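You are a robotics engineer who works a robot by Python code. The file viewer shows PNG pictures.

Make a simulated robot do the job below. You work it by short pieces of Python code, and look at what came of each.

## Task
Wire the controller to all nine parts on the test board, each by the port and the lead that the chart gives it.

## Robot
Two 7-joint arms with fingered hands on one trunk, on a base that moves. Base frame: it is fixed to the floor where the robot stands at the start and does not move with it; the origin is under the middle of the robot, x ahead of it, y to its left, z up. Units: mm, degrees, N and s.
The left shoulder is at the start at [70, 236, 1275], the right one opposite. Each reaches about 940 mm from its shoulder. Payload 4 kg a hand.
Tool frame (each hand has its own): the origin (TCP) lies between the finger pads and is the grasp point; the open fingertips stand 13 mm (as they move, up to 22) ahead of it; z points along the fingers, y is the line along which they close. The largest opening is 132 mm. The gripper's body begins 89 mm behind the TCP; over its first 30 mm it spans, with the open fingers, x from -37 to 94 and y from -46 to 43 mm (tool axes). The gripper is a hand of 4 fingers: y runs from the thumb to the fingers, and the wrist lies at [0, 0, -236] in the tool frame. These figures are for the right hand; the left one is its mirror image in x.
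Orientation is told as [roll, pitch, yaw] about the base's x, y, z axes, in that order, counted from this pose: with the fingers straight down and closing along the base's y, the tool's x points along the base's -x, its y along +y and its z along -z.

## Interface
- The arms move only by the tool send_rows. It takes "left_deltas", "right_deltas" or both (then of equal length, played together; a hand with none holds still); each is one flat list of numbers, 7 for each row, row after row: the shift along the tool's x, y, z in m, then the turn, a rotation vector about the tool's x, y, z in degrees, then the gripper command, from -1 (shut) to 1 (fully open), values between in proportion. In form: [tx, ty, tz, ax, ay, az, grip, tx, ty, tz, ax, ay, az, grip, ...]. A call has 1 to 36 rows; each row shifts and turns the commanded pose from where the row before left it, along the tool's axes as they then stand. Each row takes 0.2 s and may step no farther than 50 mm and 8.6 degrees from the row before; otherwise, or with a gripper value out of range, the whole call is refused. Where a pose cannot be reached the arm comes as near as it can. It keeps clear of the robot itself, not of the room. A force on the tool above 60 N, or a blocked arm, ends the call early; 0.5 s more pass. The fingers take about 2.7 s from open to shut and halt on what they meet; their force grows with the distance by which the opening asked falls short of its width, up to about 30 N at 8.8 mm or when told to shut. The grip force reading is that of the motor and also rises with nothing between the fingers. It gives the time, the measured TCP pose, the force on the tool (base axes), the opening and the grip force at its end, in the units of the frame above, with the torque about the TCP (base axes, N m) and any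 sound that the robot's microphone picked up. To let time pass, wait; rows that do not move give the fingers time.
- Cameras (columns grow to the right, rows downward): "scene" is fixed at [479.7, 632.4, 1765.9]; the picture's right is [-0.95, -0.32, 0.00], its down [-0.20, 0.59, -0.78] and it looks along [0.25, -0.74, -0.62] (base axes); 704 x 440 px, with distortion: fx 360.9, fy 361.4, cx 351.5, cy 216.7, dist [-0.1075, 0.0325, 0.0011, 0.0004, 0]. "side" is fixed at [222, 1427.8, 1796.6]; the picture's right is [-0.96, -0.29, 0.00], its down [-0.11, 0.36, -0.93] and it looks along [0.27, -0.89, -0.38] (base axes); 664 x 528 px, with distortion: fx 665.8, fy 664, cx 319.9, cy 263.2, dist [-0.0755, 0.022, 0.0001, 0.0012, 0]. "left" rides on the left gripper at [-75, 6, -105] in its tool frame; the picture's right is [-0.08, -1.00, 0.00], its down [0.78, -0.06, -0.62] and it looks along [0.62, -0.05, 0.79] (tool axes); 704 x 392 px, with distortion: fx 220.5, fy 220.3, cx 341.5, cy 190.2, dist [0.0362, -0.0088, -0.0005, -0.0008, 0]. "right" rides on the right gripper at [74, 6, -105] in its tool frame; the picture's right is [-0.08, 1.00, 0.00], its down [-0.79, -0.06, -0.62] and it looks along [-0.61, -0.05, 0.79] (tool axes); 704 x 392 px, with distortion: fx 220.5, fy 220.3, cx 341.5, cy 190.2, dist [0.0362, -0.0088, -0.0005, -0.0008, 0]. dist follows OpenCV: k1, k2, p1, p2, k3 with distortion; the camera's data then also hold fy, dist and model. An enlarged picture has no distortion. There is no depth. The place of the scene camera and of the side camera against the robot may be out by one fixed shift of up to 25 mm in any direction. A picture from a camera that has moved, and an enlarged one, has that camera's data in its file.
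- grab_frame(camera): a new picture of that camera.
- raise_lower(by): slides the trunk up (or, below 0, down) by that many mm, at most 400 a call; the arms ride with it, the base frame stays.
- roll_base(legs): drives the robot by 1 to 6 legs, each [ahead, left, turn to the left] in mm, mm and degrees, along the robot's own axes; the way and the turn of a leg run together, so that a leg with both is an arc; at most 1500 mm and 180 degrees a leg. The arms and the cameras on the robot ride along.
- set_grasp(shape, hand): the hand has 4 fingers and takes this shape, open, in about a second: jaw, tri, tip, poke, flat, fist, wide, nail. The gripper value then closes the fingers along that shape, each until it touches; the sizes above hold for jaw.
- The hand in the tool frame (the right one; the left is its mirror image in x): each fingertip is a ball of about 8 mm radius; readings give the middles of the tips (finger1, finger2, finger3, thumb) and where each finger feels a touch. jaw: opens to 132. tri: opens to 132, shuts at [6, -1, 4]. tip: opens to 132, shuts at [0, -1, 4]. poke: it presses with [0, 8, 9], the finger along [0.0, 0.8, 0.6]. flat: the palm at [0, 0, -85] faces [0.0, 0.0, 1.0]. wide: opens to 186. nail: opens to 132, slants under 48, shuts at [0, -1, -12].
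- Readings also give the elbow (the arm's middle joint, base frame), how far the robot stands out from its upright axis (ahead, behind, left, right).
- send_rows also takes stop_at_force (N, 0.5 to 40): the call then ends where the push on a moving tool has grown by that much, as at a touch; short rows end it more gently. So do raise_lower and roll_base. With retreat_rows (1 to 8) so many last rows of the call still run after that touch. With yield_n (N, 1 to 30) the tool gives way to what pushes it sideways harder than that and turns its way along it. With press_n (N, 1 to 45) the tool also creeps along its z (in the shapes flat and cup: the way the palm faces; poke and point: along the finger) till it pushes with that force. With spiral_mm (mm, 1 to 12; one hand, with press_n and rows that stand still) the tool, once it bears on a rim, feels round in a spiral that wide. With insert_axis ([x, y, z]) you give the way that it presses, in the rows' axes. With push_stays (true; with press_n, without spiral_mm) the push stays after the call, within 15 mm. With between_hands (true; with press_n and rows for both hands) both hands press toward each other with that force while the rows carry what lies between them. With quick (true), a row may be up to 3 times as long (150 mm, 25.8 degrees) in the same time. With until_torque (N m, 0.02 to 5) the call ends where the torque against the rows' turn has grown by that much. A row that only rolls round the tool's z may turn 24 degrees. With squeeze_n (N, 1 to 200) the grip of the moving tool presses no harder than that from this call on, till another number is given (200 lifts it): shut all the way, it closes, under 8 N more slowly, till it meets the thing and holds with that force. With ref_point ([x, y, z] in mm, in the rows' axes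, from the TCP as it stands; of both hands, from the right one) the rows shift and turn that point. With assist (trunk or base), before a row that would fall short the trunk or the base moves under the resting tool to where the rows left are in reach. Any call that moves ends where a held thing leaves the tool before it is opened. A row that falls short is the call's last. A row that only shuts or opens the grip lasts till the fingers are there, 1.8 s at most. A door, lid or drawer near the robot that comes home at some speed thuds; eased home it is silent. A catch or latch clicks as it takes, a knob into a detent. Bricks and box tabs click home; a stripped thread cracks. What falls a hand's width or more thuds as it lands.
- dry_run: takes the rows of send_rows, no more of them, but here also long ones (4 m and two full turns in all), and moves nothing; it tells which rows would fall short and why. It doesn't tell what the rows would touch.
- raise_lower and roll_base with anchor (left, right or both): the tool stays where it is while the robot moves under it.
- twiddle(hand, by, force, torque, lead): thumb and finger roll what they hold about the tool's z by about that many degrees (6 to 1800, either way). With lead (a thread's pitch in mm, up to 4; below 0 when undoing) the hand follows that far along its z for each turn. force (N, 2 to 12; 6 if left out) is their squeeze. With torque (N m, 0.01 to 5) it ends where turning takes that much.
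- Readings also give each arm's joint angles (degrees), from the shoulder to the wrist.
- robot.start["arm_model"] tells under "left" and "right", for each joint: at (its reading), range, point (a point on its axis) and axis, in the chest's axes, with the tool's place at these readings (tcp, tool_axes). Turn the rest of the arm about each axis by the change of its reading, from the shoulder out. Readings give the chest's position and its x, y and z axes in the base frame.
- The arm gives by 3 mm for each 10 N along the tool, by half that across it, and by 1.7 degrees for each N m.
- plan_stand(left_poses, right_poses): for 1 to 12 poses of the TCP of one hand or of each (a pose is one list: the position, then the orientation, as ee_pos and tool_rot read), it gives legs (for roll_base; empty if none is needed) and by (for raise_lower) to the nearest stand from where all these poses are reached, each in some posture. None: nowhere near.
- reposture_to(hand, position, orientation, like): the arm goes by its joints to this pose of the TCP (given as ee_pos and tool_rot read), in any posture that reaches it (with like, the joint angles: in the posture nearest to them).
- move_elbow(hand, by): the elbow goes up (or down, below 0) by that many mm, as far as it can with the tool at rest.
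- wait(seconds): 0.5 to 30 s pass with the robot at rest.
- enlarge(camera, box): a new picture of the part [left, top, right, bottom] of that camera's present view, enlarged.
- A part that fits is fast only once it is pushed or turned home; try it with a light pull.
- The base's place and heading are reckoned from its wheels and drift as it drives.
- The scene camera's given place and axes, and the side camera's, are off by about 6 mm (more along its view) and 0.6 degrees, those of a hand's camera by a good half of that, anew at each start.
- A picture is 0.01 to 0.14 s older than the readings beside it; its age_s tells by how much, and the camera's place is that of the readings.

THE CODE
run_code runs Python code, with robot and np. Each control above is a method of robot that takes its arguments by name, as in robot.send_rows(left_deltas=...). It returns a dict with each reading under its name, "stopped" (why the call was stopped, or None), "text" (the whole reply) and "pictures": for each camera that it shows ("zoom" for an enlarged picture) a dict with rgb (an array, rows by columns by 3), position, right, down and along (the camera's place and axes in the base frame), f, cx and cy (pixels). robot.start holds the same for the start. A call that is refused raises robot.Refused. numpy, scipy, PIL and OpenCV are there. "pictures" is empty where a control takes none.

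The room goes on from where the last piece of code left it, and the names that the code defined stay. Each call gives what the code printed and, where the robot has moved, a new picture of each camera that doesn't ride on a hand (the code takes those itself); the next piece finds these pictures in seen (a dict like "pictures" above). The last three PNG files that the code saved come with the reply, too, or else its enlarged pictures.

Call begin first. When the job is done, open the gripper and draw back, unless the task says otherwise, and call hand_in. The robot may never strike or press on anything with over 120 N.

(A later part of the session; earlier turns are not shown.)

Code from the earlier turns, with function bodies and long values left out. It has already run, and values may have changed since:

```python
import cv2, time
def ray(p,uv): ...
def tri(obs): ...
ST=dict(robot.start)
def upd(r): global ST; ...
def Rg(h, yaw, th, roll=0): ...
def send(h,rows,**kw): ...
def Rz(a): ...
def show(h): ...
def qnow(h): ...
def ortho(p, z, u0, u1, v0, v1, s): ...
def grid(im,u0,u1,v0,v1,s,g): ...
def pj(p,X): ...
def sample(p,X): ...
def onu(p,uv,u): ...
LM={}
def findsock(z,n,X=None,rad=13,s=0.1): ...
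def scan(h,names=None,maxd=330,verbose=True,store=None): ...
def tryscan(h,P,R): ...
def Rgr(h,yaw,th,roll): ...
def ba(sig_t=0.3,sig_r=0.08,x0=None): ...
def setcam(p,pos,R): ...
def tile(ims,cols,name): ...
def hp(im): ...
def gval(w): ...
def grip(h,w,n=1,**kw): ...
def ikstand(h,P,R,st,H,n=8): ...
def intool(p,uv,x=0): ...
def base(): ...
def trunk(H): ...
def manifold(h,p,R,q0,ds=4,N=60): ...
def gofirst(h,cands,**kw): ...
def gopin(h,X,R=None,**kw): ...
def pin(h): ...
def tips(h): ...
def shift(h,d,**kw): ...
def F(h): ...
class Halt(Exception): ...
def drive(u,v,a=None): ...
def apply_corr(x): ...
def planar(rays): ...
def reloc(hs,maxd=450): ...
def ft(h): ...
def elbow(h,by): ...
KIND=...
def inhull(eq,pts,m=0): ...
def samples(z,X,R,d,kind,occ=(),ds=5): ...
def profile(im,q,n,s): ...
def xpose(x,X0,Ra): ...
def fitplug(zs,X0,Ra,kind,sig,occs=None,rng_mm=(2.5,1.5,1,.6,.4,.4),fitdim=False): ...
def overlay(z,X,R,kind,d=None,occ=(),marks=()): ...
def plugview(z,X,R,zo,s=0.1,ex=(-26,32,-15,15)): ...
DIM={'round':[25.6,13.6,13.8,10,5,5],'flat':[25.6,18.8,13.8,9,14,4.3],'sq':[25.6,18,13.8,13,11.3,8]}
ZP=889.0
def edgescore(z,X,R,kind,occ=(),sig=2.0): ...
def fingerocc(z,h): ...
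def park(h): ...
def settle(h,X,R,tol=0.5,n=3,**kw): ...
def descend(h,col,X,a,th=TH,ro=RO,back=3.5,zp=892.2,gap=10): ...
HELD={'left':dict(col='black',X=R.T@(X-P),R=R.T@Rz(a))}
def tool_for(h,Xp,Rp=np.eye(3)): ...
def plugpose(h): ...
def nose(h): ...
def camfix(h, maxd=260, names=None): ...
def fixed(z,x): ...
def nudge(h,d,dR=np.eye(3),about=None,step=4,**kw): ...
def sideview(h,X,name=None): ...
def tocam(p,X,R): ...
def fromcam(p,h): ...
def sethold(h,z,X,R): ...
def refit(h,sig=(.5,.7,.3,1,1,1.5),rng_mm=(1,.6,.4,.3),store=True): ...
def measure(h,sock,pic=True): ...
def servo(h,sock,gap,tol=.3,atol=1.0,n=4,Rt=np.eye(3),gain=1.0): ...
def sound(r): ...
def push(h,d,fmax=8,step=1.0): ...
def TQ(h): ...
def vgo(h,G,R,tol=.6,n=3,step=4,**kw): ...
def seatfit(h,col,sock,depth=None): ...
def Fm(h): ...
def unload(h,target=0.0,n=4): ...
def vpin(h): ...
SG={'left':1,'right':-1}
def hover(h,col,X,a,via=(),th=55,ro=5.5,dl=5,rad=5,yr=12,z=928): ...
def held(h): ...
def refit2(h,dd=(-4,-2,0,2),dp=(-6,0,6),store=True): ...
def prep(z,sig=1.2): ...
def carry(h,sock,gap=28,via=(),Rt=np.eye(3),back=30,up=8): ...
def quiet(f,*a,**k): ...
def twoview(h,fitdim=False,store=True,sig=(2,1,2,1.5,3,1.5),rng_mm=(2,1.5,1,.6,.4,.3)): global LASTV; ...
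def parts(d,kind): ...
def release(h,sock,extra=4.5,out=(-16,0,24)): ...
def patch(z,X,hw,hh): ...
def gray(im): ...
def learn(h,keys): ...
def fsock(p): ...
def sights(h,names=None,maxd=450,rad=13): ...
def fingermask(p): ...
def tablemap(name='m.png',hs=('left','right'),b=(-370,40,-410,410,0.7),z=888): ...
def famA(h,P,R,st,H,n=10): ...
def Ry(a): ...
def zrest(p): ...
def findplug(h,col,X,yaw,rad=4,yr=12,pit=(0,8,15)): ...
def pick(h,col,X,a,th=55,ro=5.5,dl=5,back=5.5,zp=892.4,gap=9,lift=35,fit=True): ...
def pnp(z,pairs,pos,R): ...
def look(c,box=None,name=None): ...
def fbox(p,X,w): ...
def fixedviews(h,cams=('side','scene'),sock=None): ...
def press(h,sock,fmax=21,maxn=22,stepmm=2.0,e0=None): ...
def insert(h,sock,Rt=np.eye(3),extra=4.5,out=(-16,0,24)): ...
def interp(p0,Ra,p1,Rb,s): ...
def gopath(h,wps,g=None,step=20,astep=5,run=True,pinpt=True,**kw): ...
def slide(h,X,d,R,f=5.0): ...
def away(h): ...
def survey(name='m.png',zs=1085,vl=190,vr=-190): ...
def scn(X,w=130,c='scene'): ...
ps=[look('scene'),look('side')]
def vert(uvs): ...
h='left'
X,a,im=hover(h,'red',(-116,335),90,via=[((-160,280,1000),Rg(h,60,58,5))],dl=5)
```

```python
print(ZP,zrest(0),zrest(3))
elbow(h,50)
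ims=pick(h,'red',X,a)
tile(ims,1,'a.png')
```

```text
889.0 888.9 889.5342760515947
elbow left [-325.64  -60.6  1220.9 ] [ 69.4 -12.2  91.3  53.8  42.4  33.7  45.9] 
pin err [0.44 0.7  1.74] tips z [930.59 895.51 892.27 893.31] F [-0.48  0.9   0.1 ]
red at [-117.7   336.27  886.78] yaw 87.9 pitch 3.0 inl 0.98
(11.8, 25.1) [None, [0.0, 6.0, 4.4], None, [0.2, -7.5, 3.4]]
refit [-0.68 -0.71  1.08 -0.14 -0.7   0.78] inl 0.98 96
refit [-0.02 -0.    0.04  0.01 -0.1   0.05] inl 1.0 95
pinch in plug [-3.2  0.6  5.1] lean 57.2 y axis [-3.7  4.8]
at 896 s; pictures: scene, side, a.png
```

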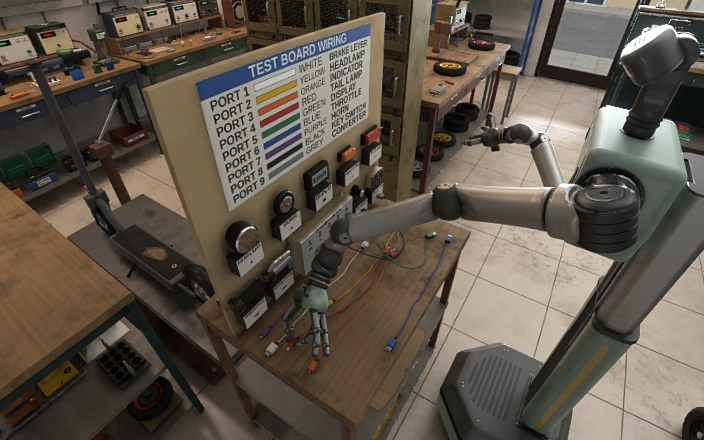

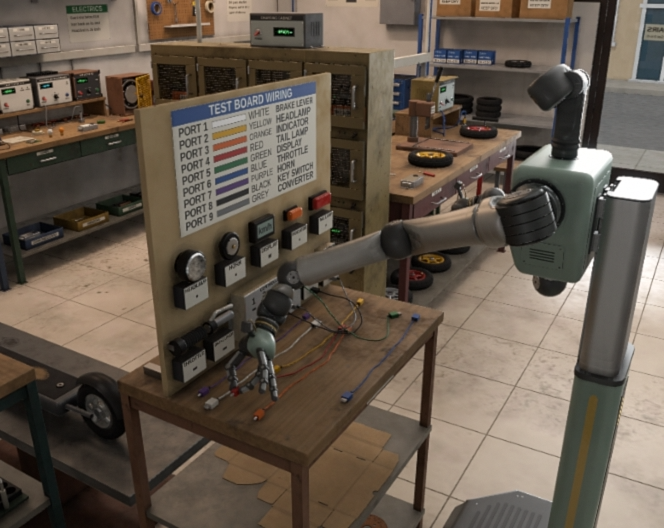

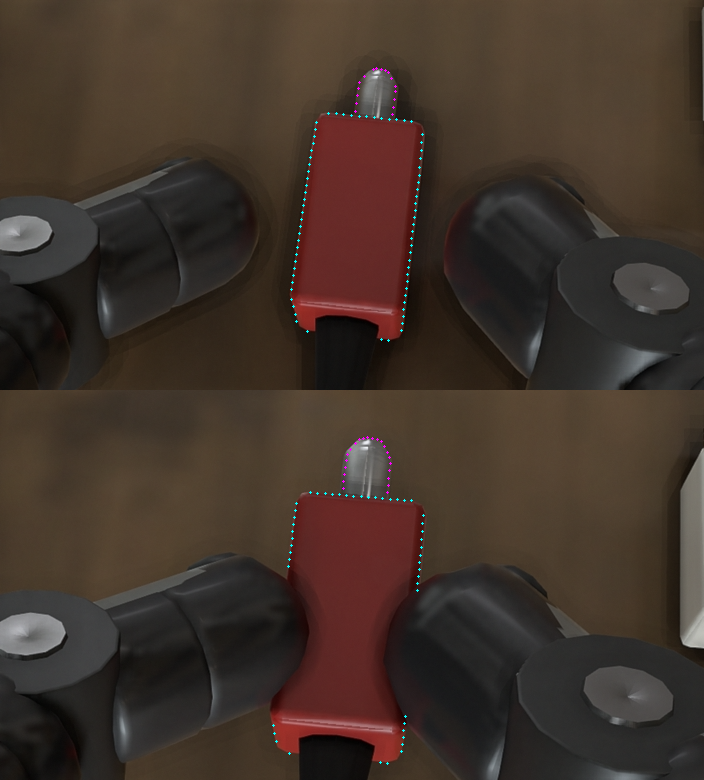

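```python
gopath(h,[((-128,400,950),Rg(h,80,60,5)),((-160,440,1060),Rg(h,65,70,3))],step=10,astep=4);upd(robot.wait(seconds=.5));show(h)
tile([scn((-150,-30,920),110),scn((-150,0,950),150,'side')],1,'a.png')
```

```text
left B [-164.95  437.   1061.3 ] rpy [  8.9  -69.8   56.75] F [-0.03 -0.95 -0.5 ] w 11.8 gf 24.6 q [ 53.9 -19.4  75.4  98.   18.4 -18.6  26.4] elb [-375.14  -99.41 1146.5 ]
at 901 s; pictures: scene, side, a.png
```

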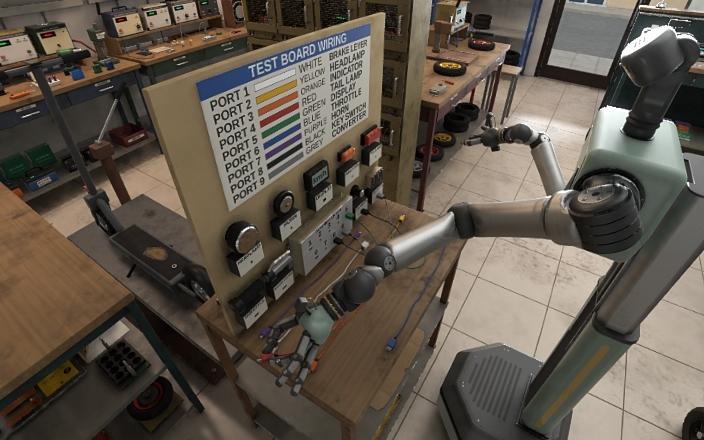

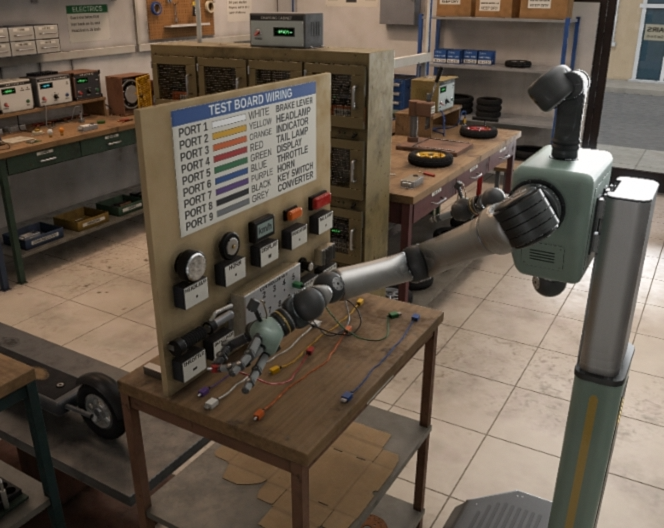

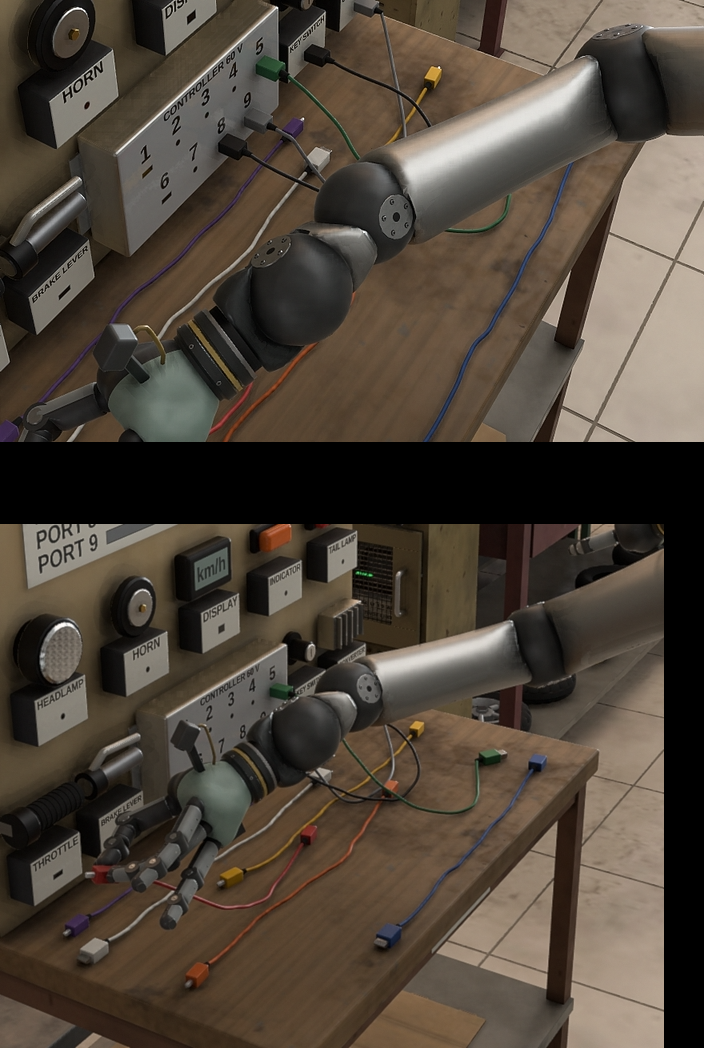

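```python
gopath(h,[((-170,400,1130),Rg(h,45,80,0))],step=14,astep=4)
r=upd(robot.raise_lower(by=100,anchor=h));print(r['stopped'])
b=base();r=upd(robot.roll_base(legs=[[float(-860-b[0]),float(-60-b[1]),0]],anchor=h));print(r['stopped'],base());show(h);show('right')
wp=[((-175,300,1250),Rg(h,25,92,0)),((-190,180,1350),Rg(h,10,100,0)),((-190,160,1410),Rg(h,10,102,0)),((-255,190,1405),Rg(h,10,102,0))]
print(gopath(h,wp,run=False))
```

```text
None
None [-752.01 -210.48    0.05]
left B [-168.62  396.37 1130.  ] rpy [ -0.8  -79.8   45.75] F [-0.29 -0.09 -0.1 ] w 11.8 gf 24.9 q [ 13.  -11.4  42.8 104.2   7.3 -24.7  71. ] elb [-584.49  -21.21 1108.7 ]
right B [-216.42 -692.05 1160.2 ] rpy [  0.3   62.   165.25] F [-0.67 -0.2   0.4 ] w 39.4 gf 0.1 q [  0.8   3.4  47.  126.3 -58.9 -55.7 129. ] elb [-654.98 -488.87 1094.  ]
left hand would fall short: row 11, 12 (row 11: joint 4 at its end (1 is at the shoulder); short by 24.0 mm and 0.0 degrees; the last pose is in reach with the trunk moved by -250.0 mm; with assist the robot looks for a place from which the rows are in reach)
at 908 s; pictures: scene, side
```

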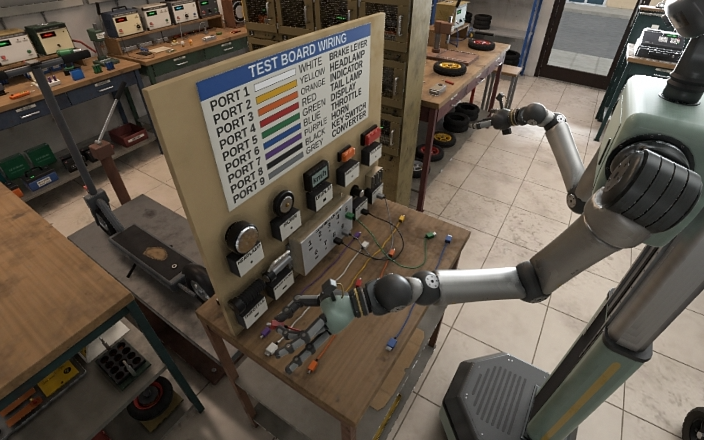

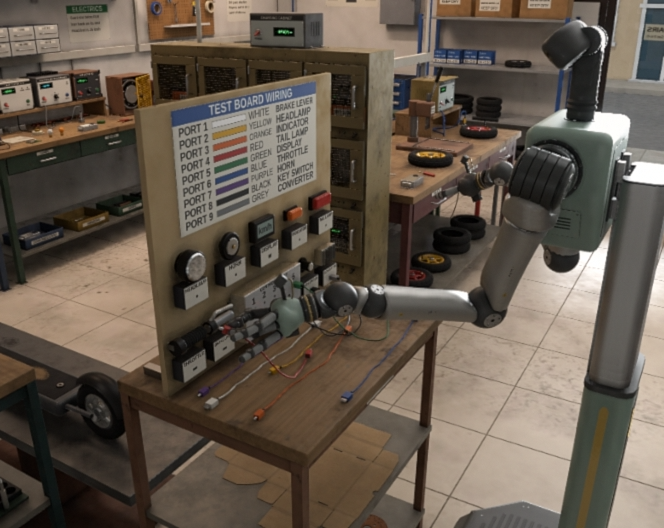

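```python
print(r['text'][:300])
elbow(h,60)
b=base();r=upd(robot.roll_base(legs=[[float(-860-b[0]),0,0]],anchor=h));print(r['stopped'],base(),r['text'][:200])
b=base();r=upd(robot.roll_base(legs=[[0,float(-70-b[1]),0]],anchor=h));print(r['stopped'],base(),r['text'][:200]);show(h)
print(gopath(h,wp,run=False))
```

```text
time: 907.8
left_ee_pos: [795.1, 275.2, 1130.0]
left_tool_rot: [-0.8, -79.8, 29.2]
left_ft_force: [-0.3, 0.0, -0.1]
left_ft_torque: [-0.03, 0.01, 0.02]
left_grip_width: 11.8
left_finger_force: 24.9
left_shape: tip
left_fingertips: [[-23.4, 77.9, 3.5], [-0.3, 10.2, 3.7], [23.2, 89.4, -1.5], [-0.6, -1
elbow left [-675.74  242.63 1168.  ] [ -5.5  39.8  -7.2 101.6  46.4 -40.5 116.8] 
None [-859.39 -206.5    -0.15] time: 912.9
left_ee_pos: [795.9, 273.9, 1128.1]
left_tool_rot: [-0.9, -79.7, 29.2]
left_ft_force: [-0.5, -0.3, 0.0]
left_ft_torque: [-0.01, -0.01, -0.01]
left_grip_width: 11.8
left_finger_force: 25.1

None [-859.68  -75.66   -0.25] time: 916.6
left_ee_pos: [796.2, 272.6, 1129.3]
left_tool_rot: [-1.0, -79.7, 29.2]
left_ft_force: [0.9, -1.1, 0.6]
left_ft_torque: [0.01, 0.01, 0.0]
left_grip_width: 11.7
left_finger_force: 25.4
left_
left B [-166.83  394.19 1129.3 ] rpy [ -1.   -79.7   45.75] F [ 1.18 -0.8   0.6 ] w 11.7 gf 25.4 q [ 19.2  22.4 -26.   86.5  63.  -37.6  98.3] elb [-654.53  280.44 1140.2 ]
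every row is in reach
at 917 s; pictures: scene, side
```

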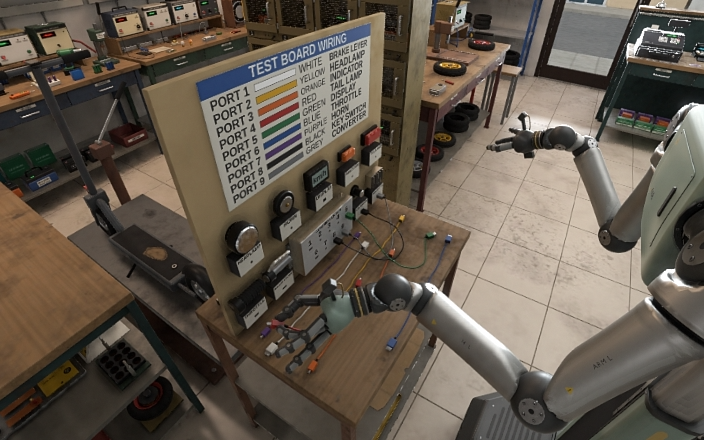

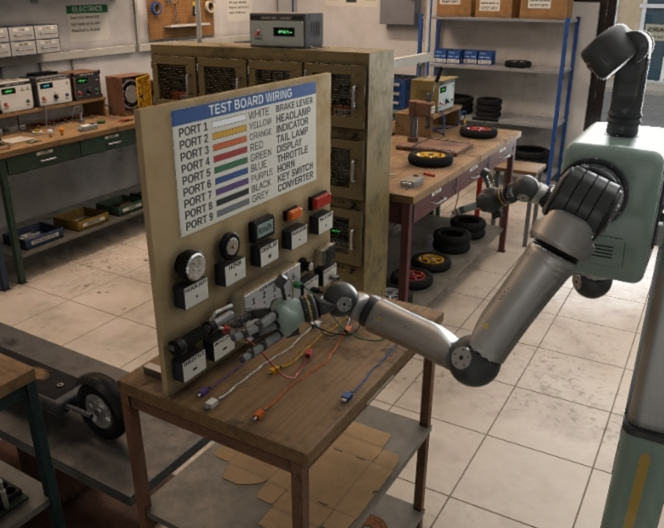

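```python
wp=[((-170,300,1230),Rg(h,25,92,0)),((-160,160,1320),Rg(h,15,100,0)),((-150,70,1410),Rg(h,15,102,0)),((-248,184,1405),Rg(h,15,102,0)),((-248,184,1386),Rg(h,15,102,0))]
gopath(h,wp,step=13,astep=4);upd(robot.wait(seconds=3));show(h)
def hang(X):
    ps=[]
    for c in ('scene','side'):
        p=look(c);ps.append(look(c,fbox(p,X,70)))
    return ps
ps=hang((-272,178,915));tile([p['rgb'] for p in ps],1,'a.png')
```

```text
left B [-253.49  182.43 1385.3 ] rpy [ 179.8   -78.3  -164.75] F [ 0.05 -0.51 -0.7 ] w 11.7 gf 25.1 q [ 17.2  25.7 -37.7 133.4  65.5 -35.2  71.2] elb [-668.72  292.39 1141.6 ]
at 932 s; pictures: scene, side, a.png
```

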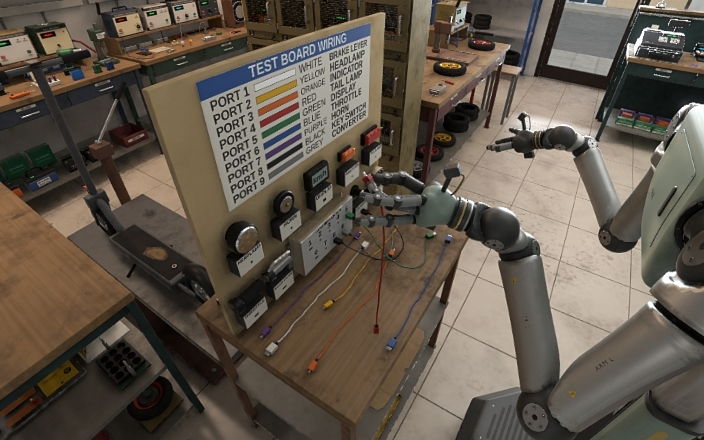

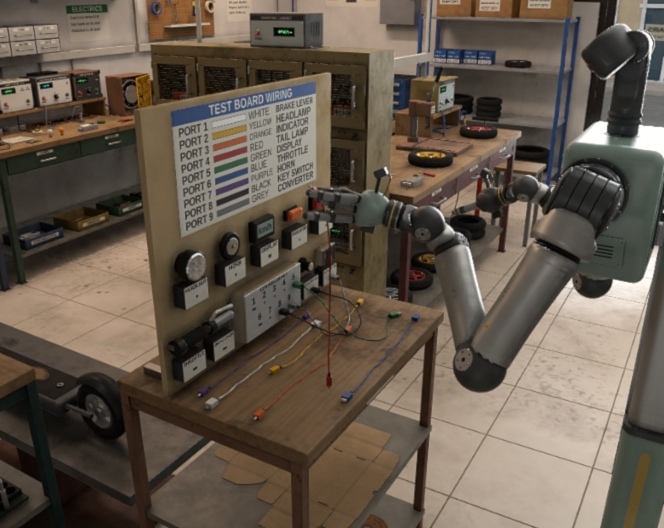

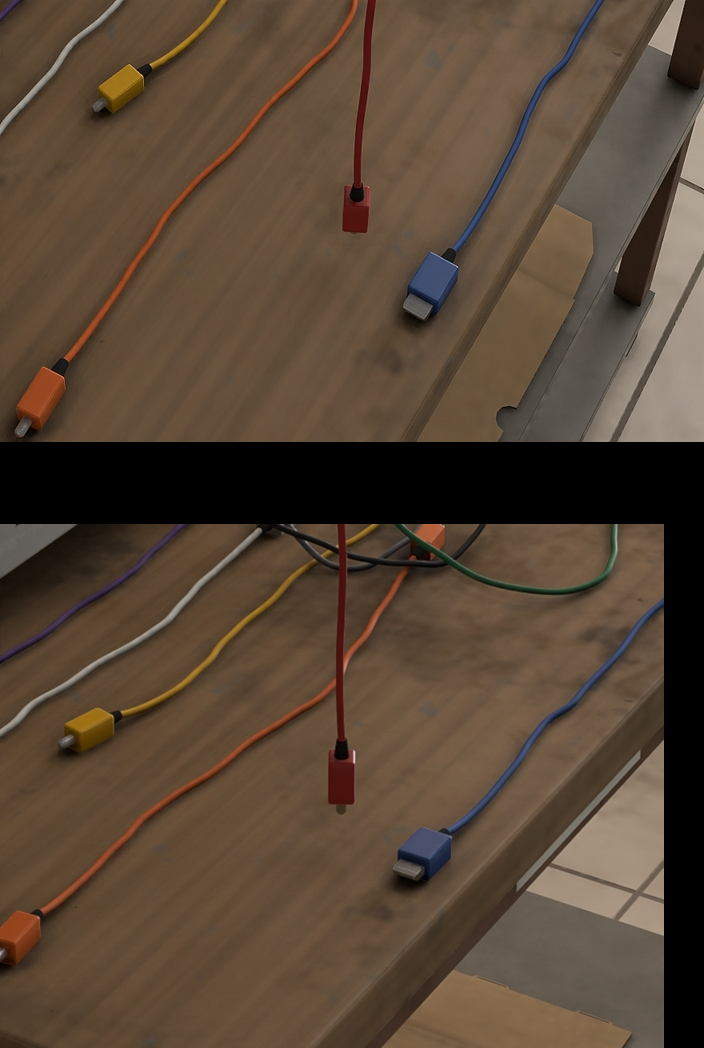

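```python
Xh,_=tri([(ps[0],(356,209)),(ps[1],(341,777-524))]);print(Xh,pin(h))
def laydown(h,dirdeg,R,tipz,step=7):
    # tipz: present height of the hanging plug's tip
    P=pin(h);d=Rz(dirdeg)@[1,0,0];dz=tipz-887
    if dz>2: P=P-[0,0,dz];gopath(h,[(P,R)],step=step)
    gopath(h,[(P+d*30-[0,0,13],R),(P+d*71-[0,0,35],R),(P+d*133-[0,0,85],R)],step=step,astep=4)
laydown(h,-75,Rg(h,15,102,0),Xh[2]-23)
gopath(h,[((-200,-10,1200),Rg(h,8,82,0))],step=14,astep=4);upd(robot.wait(seconds=.5))
tile([scn((-220,50,920),100)],1,'a.png')
```

```text
[-275.15  174.54  918.85] [-248.97  182.61 1386.21]
at 941 s; pictures: scene, side, a.png
```

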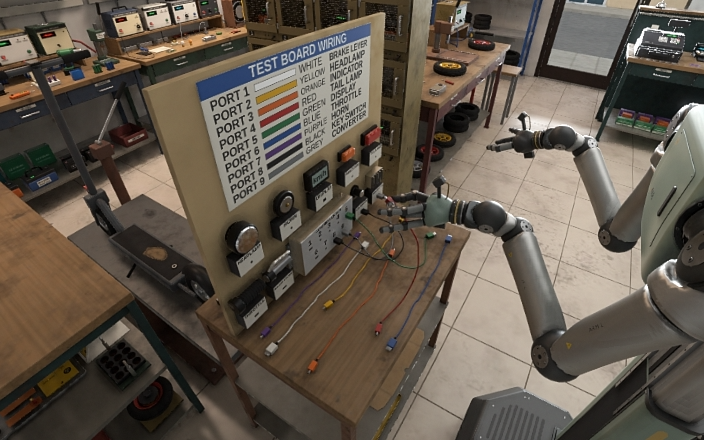

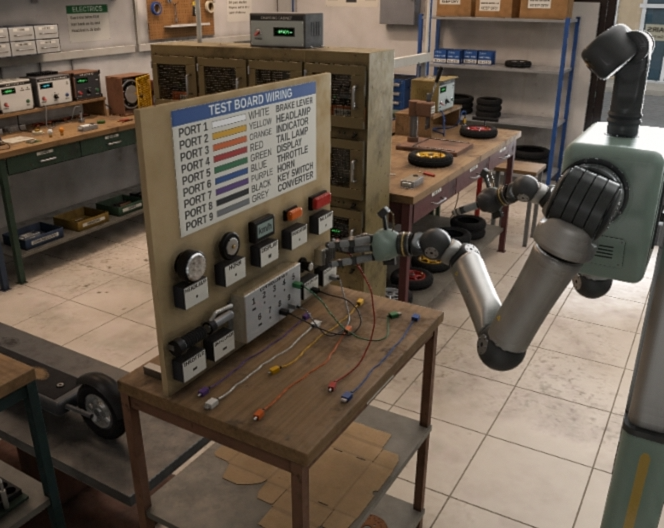

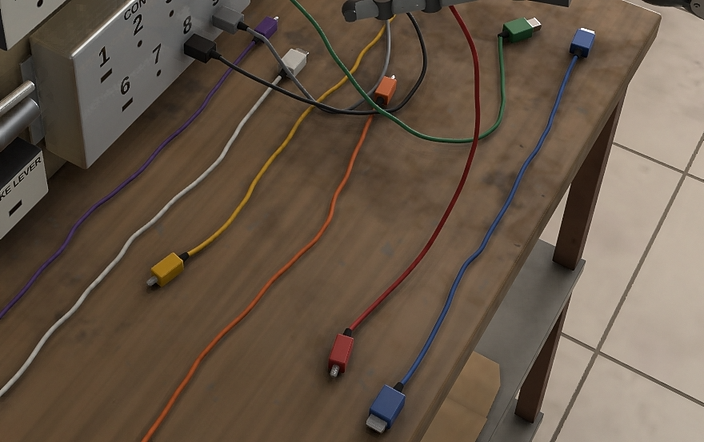

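```python
gopath(h,[((-135,-110,1225),Rg(h,0,82,0)),((-160,-50,1100),Rg(h,5,62,3))],step=10,astep=4)
r=upd(robot.roll_base(legs=[[110,0,0]],anchor=h));print(r['stopped'],base())
r=upd(robot.raise_lower(by=-60,anchor=h));print(r['stopped']);upd(robot.wait(seconds=.5));show(h);show('right')
reloc([h]);print(base())
carry(h,'p4',35)
refit(h,sig=(1,1,1,2,3,2),rng_mm=(1.5,1,.6,.4,.3));im=refit(h);held(h)
tile([im]+fixedviews(h,sock='p4')+[scn((-220,50,920),100)],2,'a.png')
```

```text
None [-747.62  -77.83   -0.15]
None
left B [-165.09  -48.66 1103.7 ] rpy [  6.3  -62.1   -0.25] F [-0.45  0.81  0.1 ] w 11.7 gf 25.1 q [ 13.   -5.8 -52.9 109.1  82.5 -44.6  52.5] elb [-582.8    99.47 1080.6 ]
right B [-215.59 -557.95 1129.7 ] rpy [  0.4   62.1  165.25] F [0.41 0.02 0.2 ] w 39.4 gf 0.0 q [  0.8   3.3  47.  126.4 -58.8 -55.6 128.8] elb [-657.32 -356.03 1062.3 ]
reloc 22 [-0.99  2.12  0.  ] 0.87
[-748.6   -75.76   -0.14]
left B [ -64.39  -49.61 1015.2 ] rpy [  8.4  -57.1   -3.34] F [-0.33 -0.31  1.  ] w 11.7 gf 25.3 q [ 18.6  -6.6 -40.9  84.8  52.9 -46.5  77.6] elb [-549.89  100.15 1090.1 ]
refit [ 0.79  0.25 -0.17 -0.51 -1.62 -1.31] inl 0.91 97
refit [ 0.02  0.   -0.03 -0.06 -0.03 -0.  ] inl 0.91 96
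pinch in plug [-3.9  0.2  5.4] lean 55.4 y axis [-4.9  5.6]
at 954 s; pictures: scene, side, a.png
```

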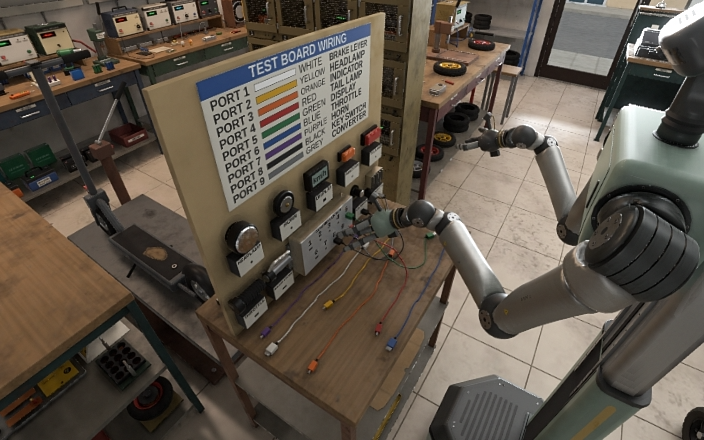

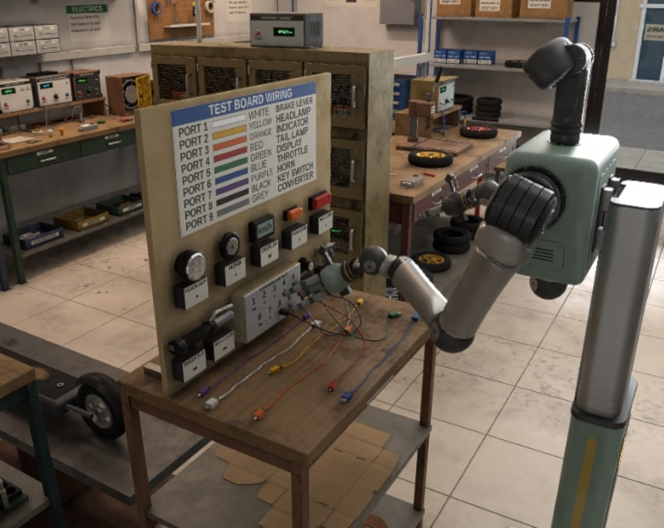

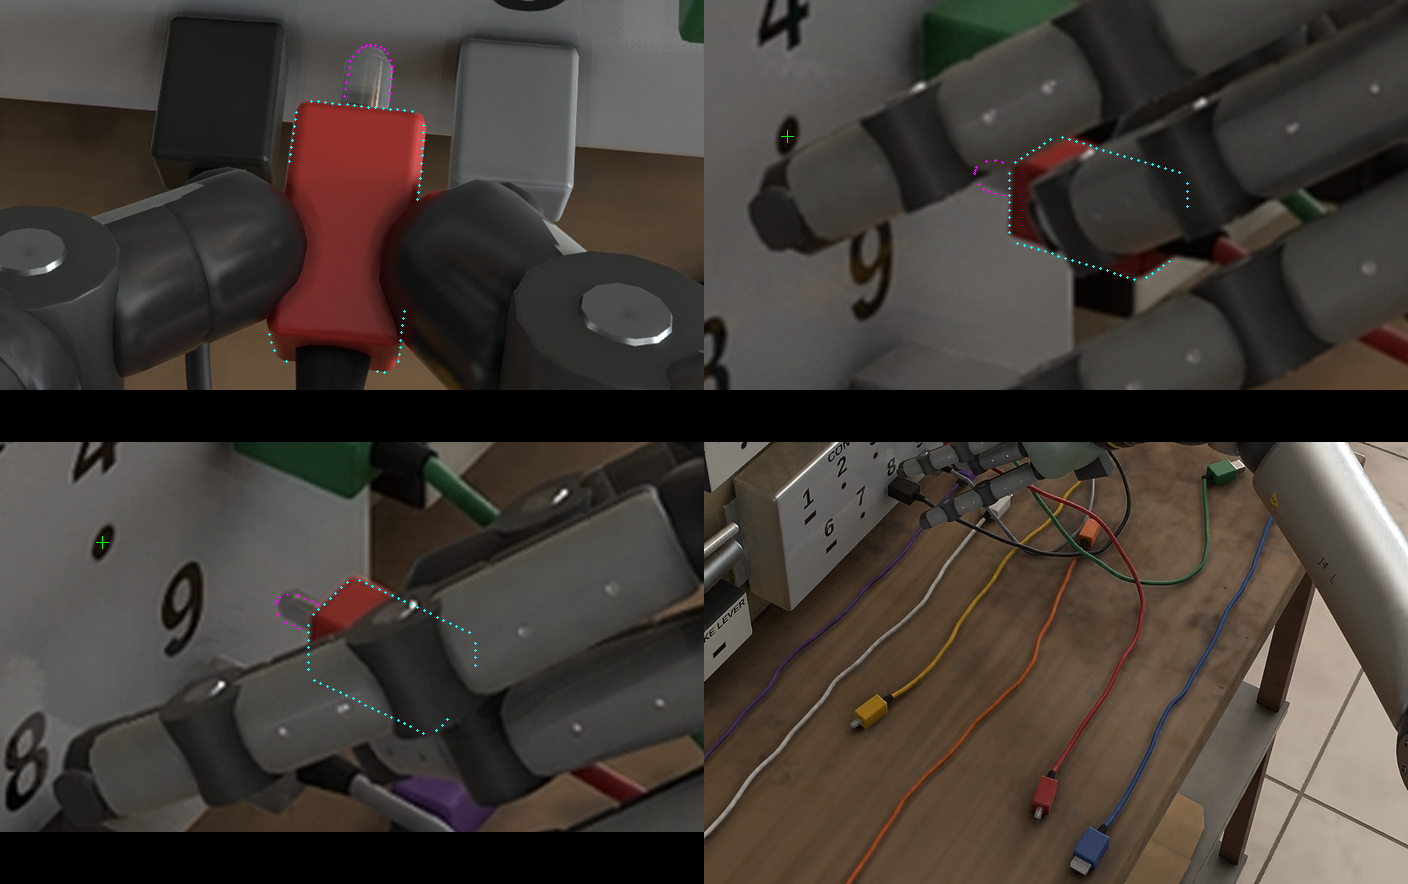

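```python
def idleclear(h):
    X,R=plugpose(h);T=(tips(h)-X)@R;c=DIM[KIND[HELD[h]['col']]][0]/2-(T[:,0]+8)
    print('clearance of tips behind the plug front',c.round(1),'lateral',T[:,1].round(0),'z',T[:,2].round(0))
idleclear(h)
insert(h,'p4')
```

```text
clearance of tips behind the plug front [ 1.4  8.4 33.1  7.9] lateral [ 76.  10.  89. -14.] z [31.  5. -3.  5.]
 tip [-34.87  -2.61   0.79] rpy [-1.  -1.8 -1.6] F [-0.3 -0.3  1. ] fix [ 0.7 -0.2 -0.1] 16
 tip [-11.85  -0.62  -0.52] rpy [ 0.5 -0.2 -0.1] F [-0.5 -0.   0.4] fix [-0.1  0.3  0.6] 16
 tip [-11.85  -0.62  -0.52] rpy [ 0.5 -0.2 -0.1] F [-0.5 -0.   0.4] fix [-0.1  0.3  0.6] 16
 tip [-3.76  0.6  -0.45] rpy [ 0.5 -0.2 -0.1] F [-0.6 -0.1  0.9] fix [-1.1  0.3  0.9] 16
 tip [-3.13  0.33  0.51] rpy [ 0.5 -0.2 -0.1] F [-0.1  0.2  0. ] fix [-1.2 -1.3  0. ] 16
 tip [-3.43 -1.   -0.59] rpy [ 0.5 -0.2 -0.1] F [ 1.   0.7 -0.1] fix [-1.6 -0.5  0.6] 16
 0 d -1.4/10 v 0.1 z 0.3 F [ 0.7 -0.5 -0.5] Tz 0.0  
 1 d 0.7/10 v -0.0 z -0.1 F [ 0.  -0.1 -0.6] Tz 0.0  
 2 d 1.9/10 v 0.2 z 0.2 F [-1.9 -1.1 -0.9] Tz -0.03  
 3 d 3.6/10 v 0.0 z 0.3 F [-3.8 -1.3 -0.5] Tz -0.04  
 4 d 4.4/10 v -0.0 z -0.1 F [-6.   0.1  0.6] Tz -0.03  
 5 d 5.5/10 v -0.2 z -0.6 F [-7.7  0.3  0.9] Tz -0.02  
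 6 d 6.4/10 v -0.4 z -0.1 F [-9.7 -1.2  1. ] Tz -0.01  
 7 d 9.5/10 v -0.3 z -0.1 F [-8.4 -0.4  0. ] Tz -0.02 ['heard: snap'] 
 pull [ 4.1 -0.8 -0.7] depth 8.4
 open (17.4, 0.0) [ 1.2 -0.8  0.5]
 gap red p4 1.8
SNAP True
at 983 s; pictures: scene, side, a.png
```

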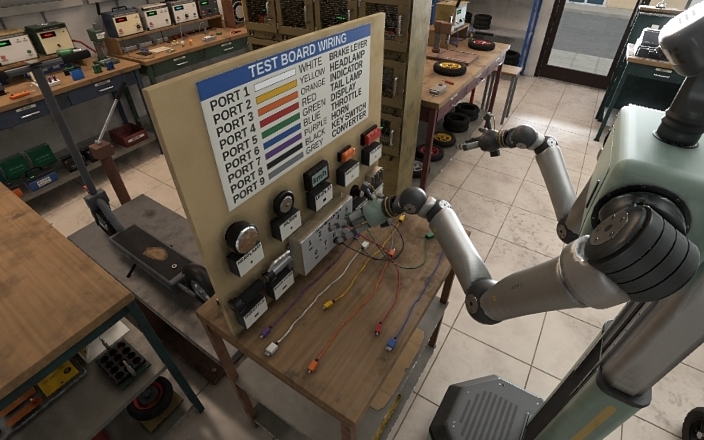

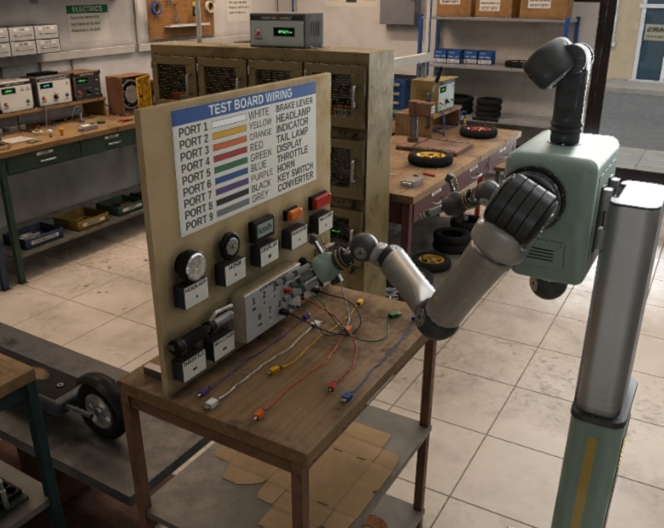

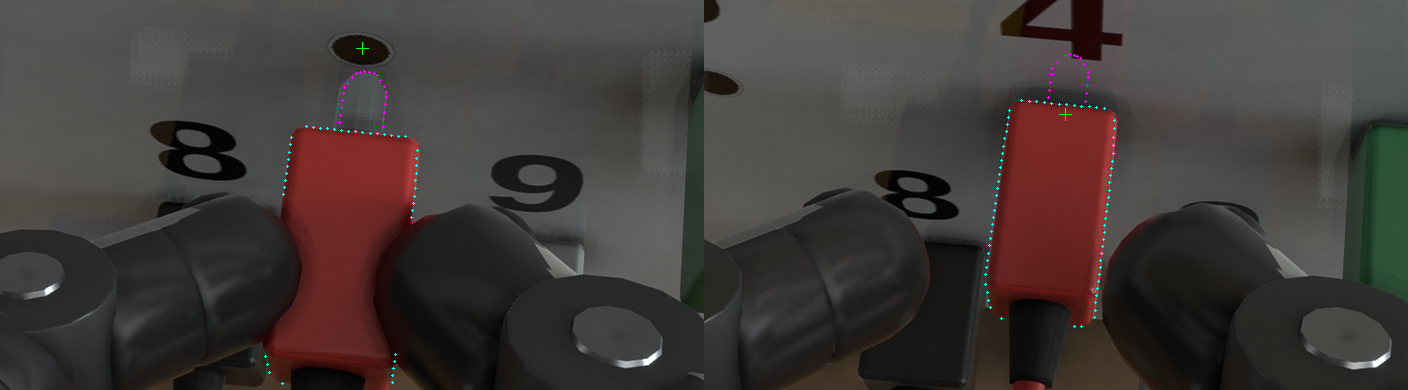

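```python
def rehome(h,col,sock,g0=1,th=64,fmax=14,ro=3,dl=5,dz=1.5):
    w=DIM[KIND[col]][1];grip(h,w+8,1,squeeze_n=200);R=Rg(h,SG[h]*dl,th,ro);G=LM[sock]+[-17.5-g0,0,dz]
    vgo(h,G+[-8,0,14],R,tol=1.2,n=1);vgo(h,G,R,stop_at_force=4)
    send(h,[[0,0,0,0,0,0,-1]],squeeze_n=25);upd(robot.wait(seconds=.5));print(ft(h)[:2],F(h))
    for i in range(10):
        f=F(h);r=nudge(h,[1.8,np.clip(f[1]*.1,-.4,.4),np.clip(f[2]*.1,-.4,.4)],step=1,stop_at_force=10);s=sound(r)+sound(upd(robot.wait(seconds=.5)))
        print(i,(vpin(h)-G).round(1),F(h).round(1),s or '',[j for j in(0,2) if ST[h+'_touch'][j]] or '')
        if F(h)[0]<-fmax: break
    unload(h);grip(h,w+4.5,2);shift(h,(-16,0,24),step=5,force=True,stop_at_force=6,check=False);upd(robot.wait(seconds=.5))
    return seatfit(h,col,sock)
g,im=rehome(h,'red','p4',1.5)
def sockviews(sock,cams=('side','scene'),k=3):
    out=[]
    for c in cams:
        p=look(c);z=look(c,fbox(p,LM[sock],56));cx=pj(z,LM[sock]-[10,0,0])
        m=np.array([[k,0,352-k*cx[0]],[0,k,195-k*cx[1]]]);out.append(cv2.warpAffine(np.ascontiguousarray(z['rgb']),m,(704,390),flags=cv2.INTER_CUBIC))
    return out
away(h)
tile([im]+sockviews('p4'),2,'a.png')
```

```text
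pin err [-0.86 -0.15  1.04] F [ 0.12  0.66 -0.2 ]
 pin err [-0.33  0.41 -0.45] F [0.37 0.53 1.2 ]
(11.0, 24.9) [ 1.59 -1.82 -0.1 ]
0 [ 0.9 -0.1 -0.7] [-2.8 -0.   0.4]  
1 [ 1.2 -0.3 -0.9] [-5.9  0.2  0.7]  
2 [ 1.5 -0.2 -0.8] [-8.3 -0.5 -1. ]  
3 [ 2.8 -0.5 -0.7] [-9.9  0.3  0.8]  
4 [ 3.1 -0.6 -0.6] [-12.5   0.5   1.2]  
5 [ 3.5 -0.7 -0.5] [-16.6   1.7   1.4]  
 gap red p4 0.2
at 1008 s; pictures: scene, side, a.png
```

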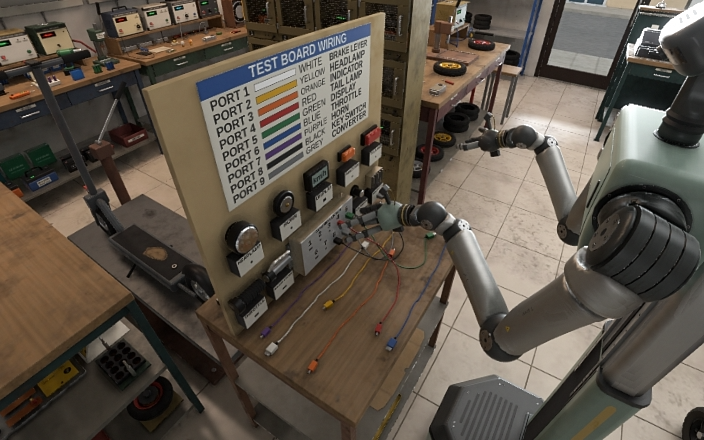

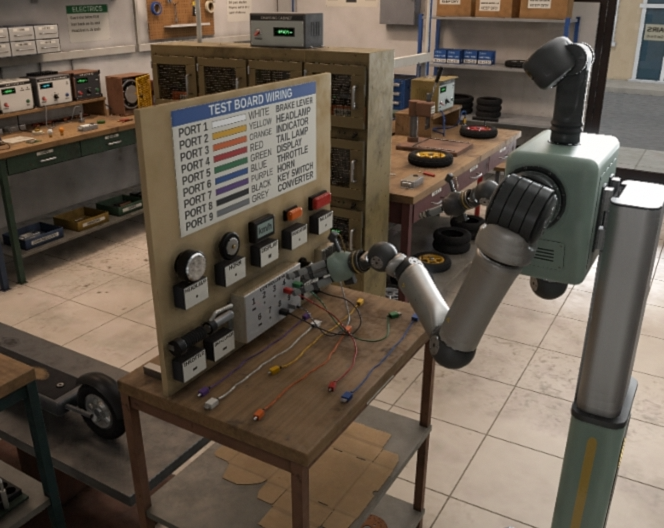

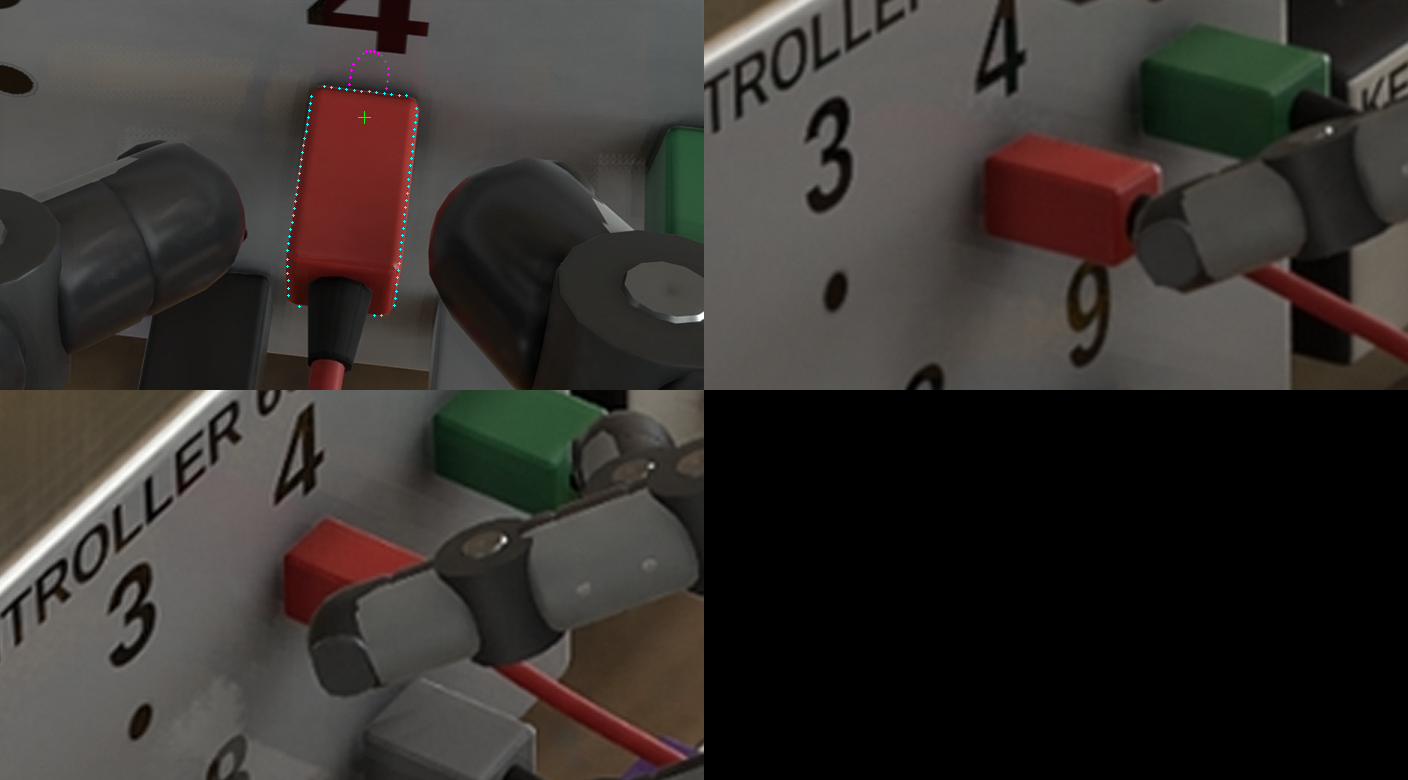

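```python
def home(h,sock,fmax=14):
    for i in range(6):
        f=F(h)
        if f[0]<-fmax: break
        r=nudge(h,[1.8,np.clip(f[1]*.1,-.4,.4),np.clip(f[2]*.1,-.4,.4)],step=1,stop_at_force=10);s=sound(r)+sound(upd(robot.wait(seconds=.5)))
        e,_,_=quiet(measure,h,sock,pic=False);print('  home d',e[0].round(1),F(h).round(1),s or '',[j for j in(0,2) if ST[h+'_touch'][j]] or '')
def insert(h,sock,Rt=np.eye(3),extra=4.5,out=(-16,0,24)):
    servo(h,sock,12,tol=1.2,n=2,Rt=Rt);e,Rf,im=servo(h,sock,2.8,tol=.5,gain=.7,n=3,Rt=Rt);ims=[im]
    snap=press(h,sock,e0=e)
    if snap: home(h,sock);ims.append(release(h,sock,extra,out))
    else: ims+=[measure(h,sock)[2]]+fixedviews(h,sock=sock)
    print('SNAP',snap);tile(ims,2,'a.png');return snap
gopath('left',[((-200,150,1100),Rg('left',10,62))],step=35,astep=7);park('left')
p=look('scene');z=look('scene',fbox(p,(-275,172,889),56));o=ortho(z,889,-350,-200,90,250,.3);o=grid(o,-350,-200,90,250,.3,10);o.save('b.png')
h='right'
X,a,im=hover(h,'red',(-276,172),105,via=[((-230,-200,1080),Rg(h,30,62)),((-250,50,1020),Rg(h,80,58,5))],rad=7.5,yr=16)
show(h);tile([im,scn((-276,172,900),80)],1,'a.png')
```

```text
red at [-271.5   162.24  892.  ] yaw 103.4 pitch 15.0 inl 0.86
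right B [-274.38  170.37  932.  ] rpy [  9.7   54.7  -72.24] F [-0.04 -0.22  0.2 ] w 39.4 gf 0.1 q [ 31.1  -7.3 -35.1  57.  -63.9 -22.4  85.9] elb [-482.94 -246.85 1132.1 ]
at 1018 s; pictures: scene, side, b.png, a.png
```

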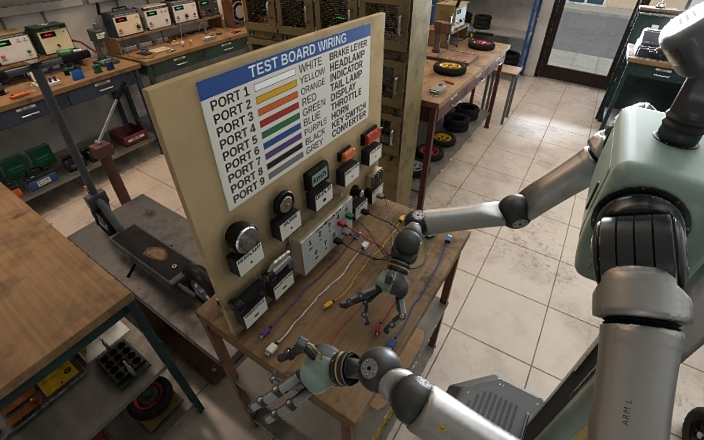

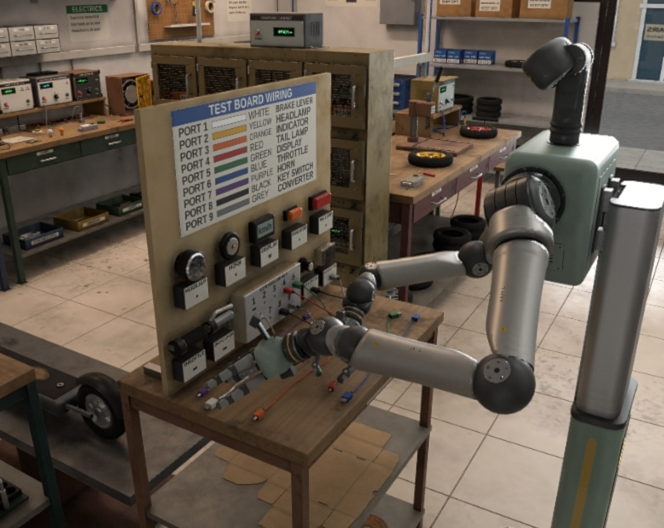

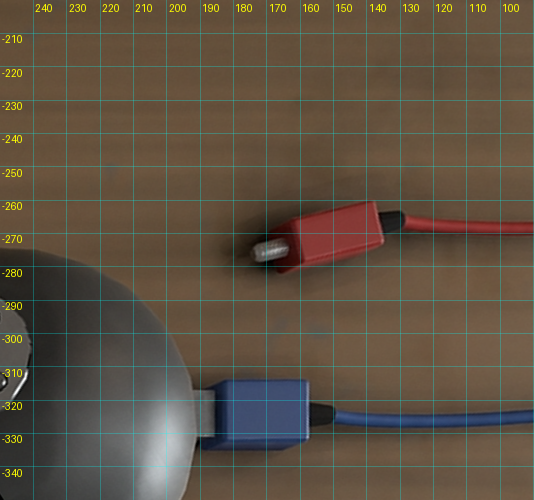

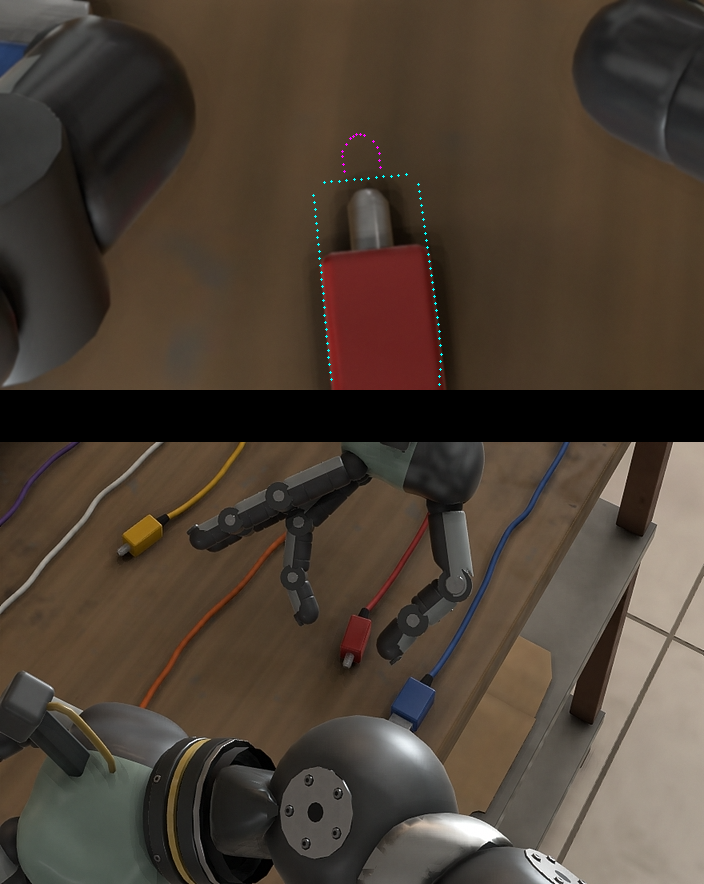

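```python
X,a,im=hover(h,'red',(-270,154),102,rad=5,yr=8)
tile([im],1,'a.png')
```

```text
red at [-269.8   152.58  890.16] yaw 102.9 pitch 2.3 inl 0.97
at 1020 s; pictures: scene, side, a.png
```

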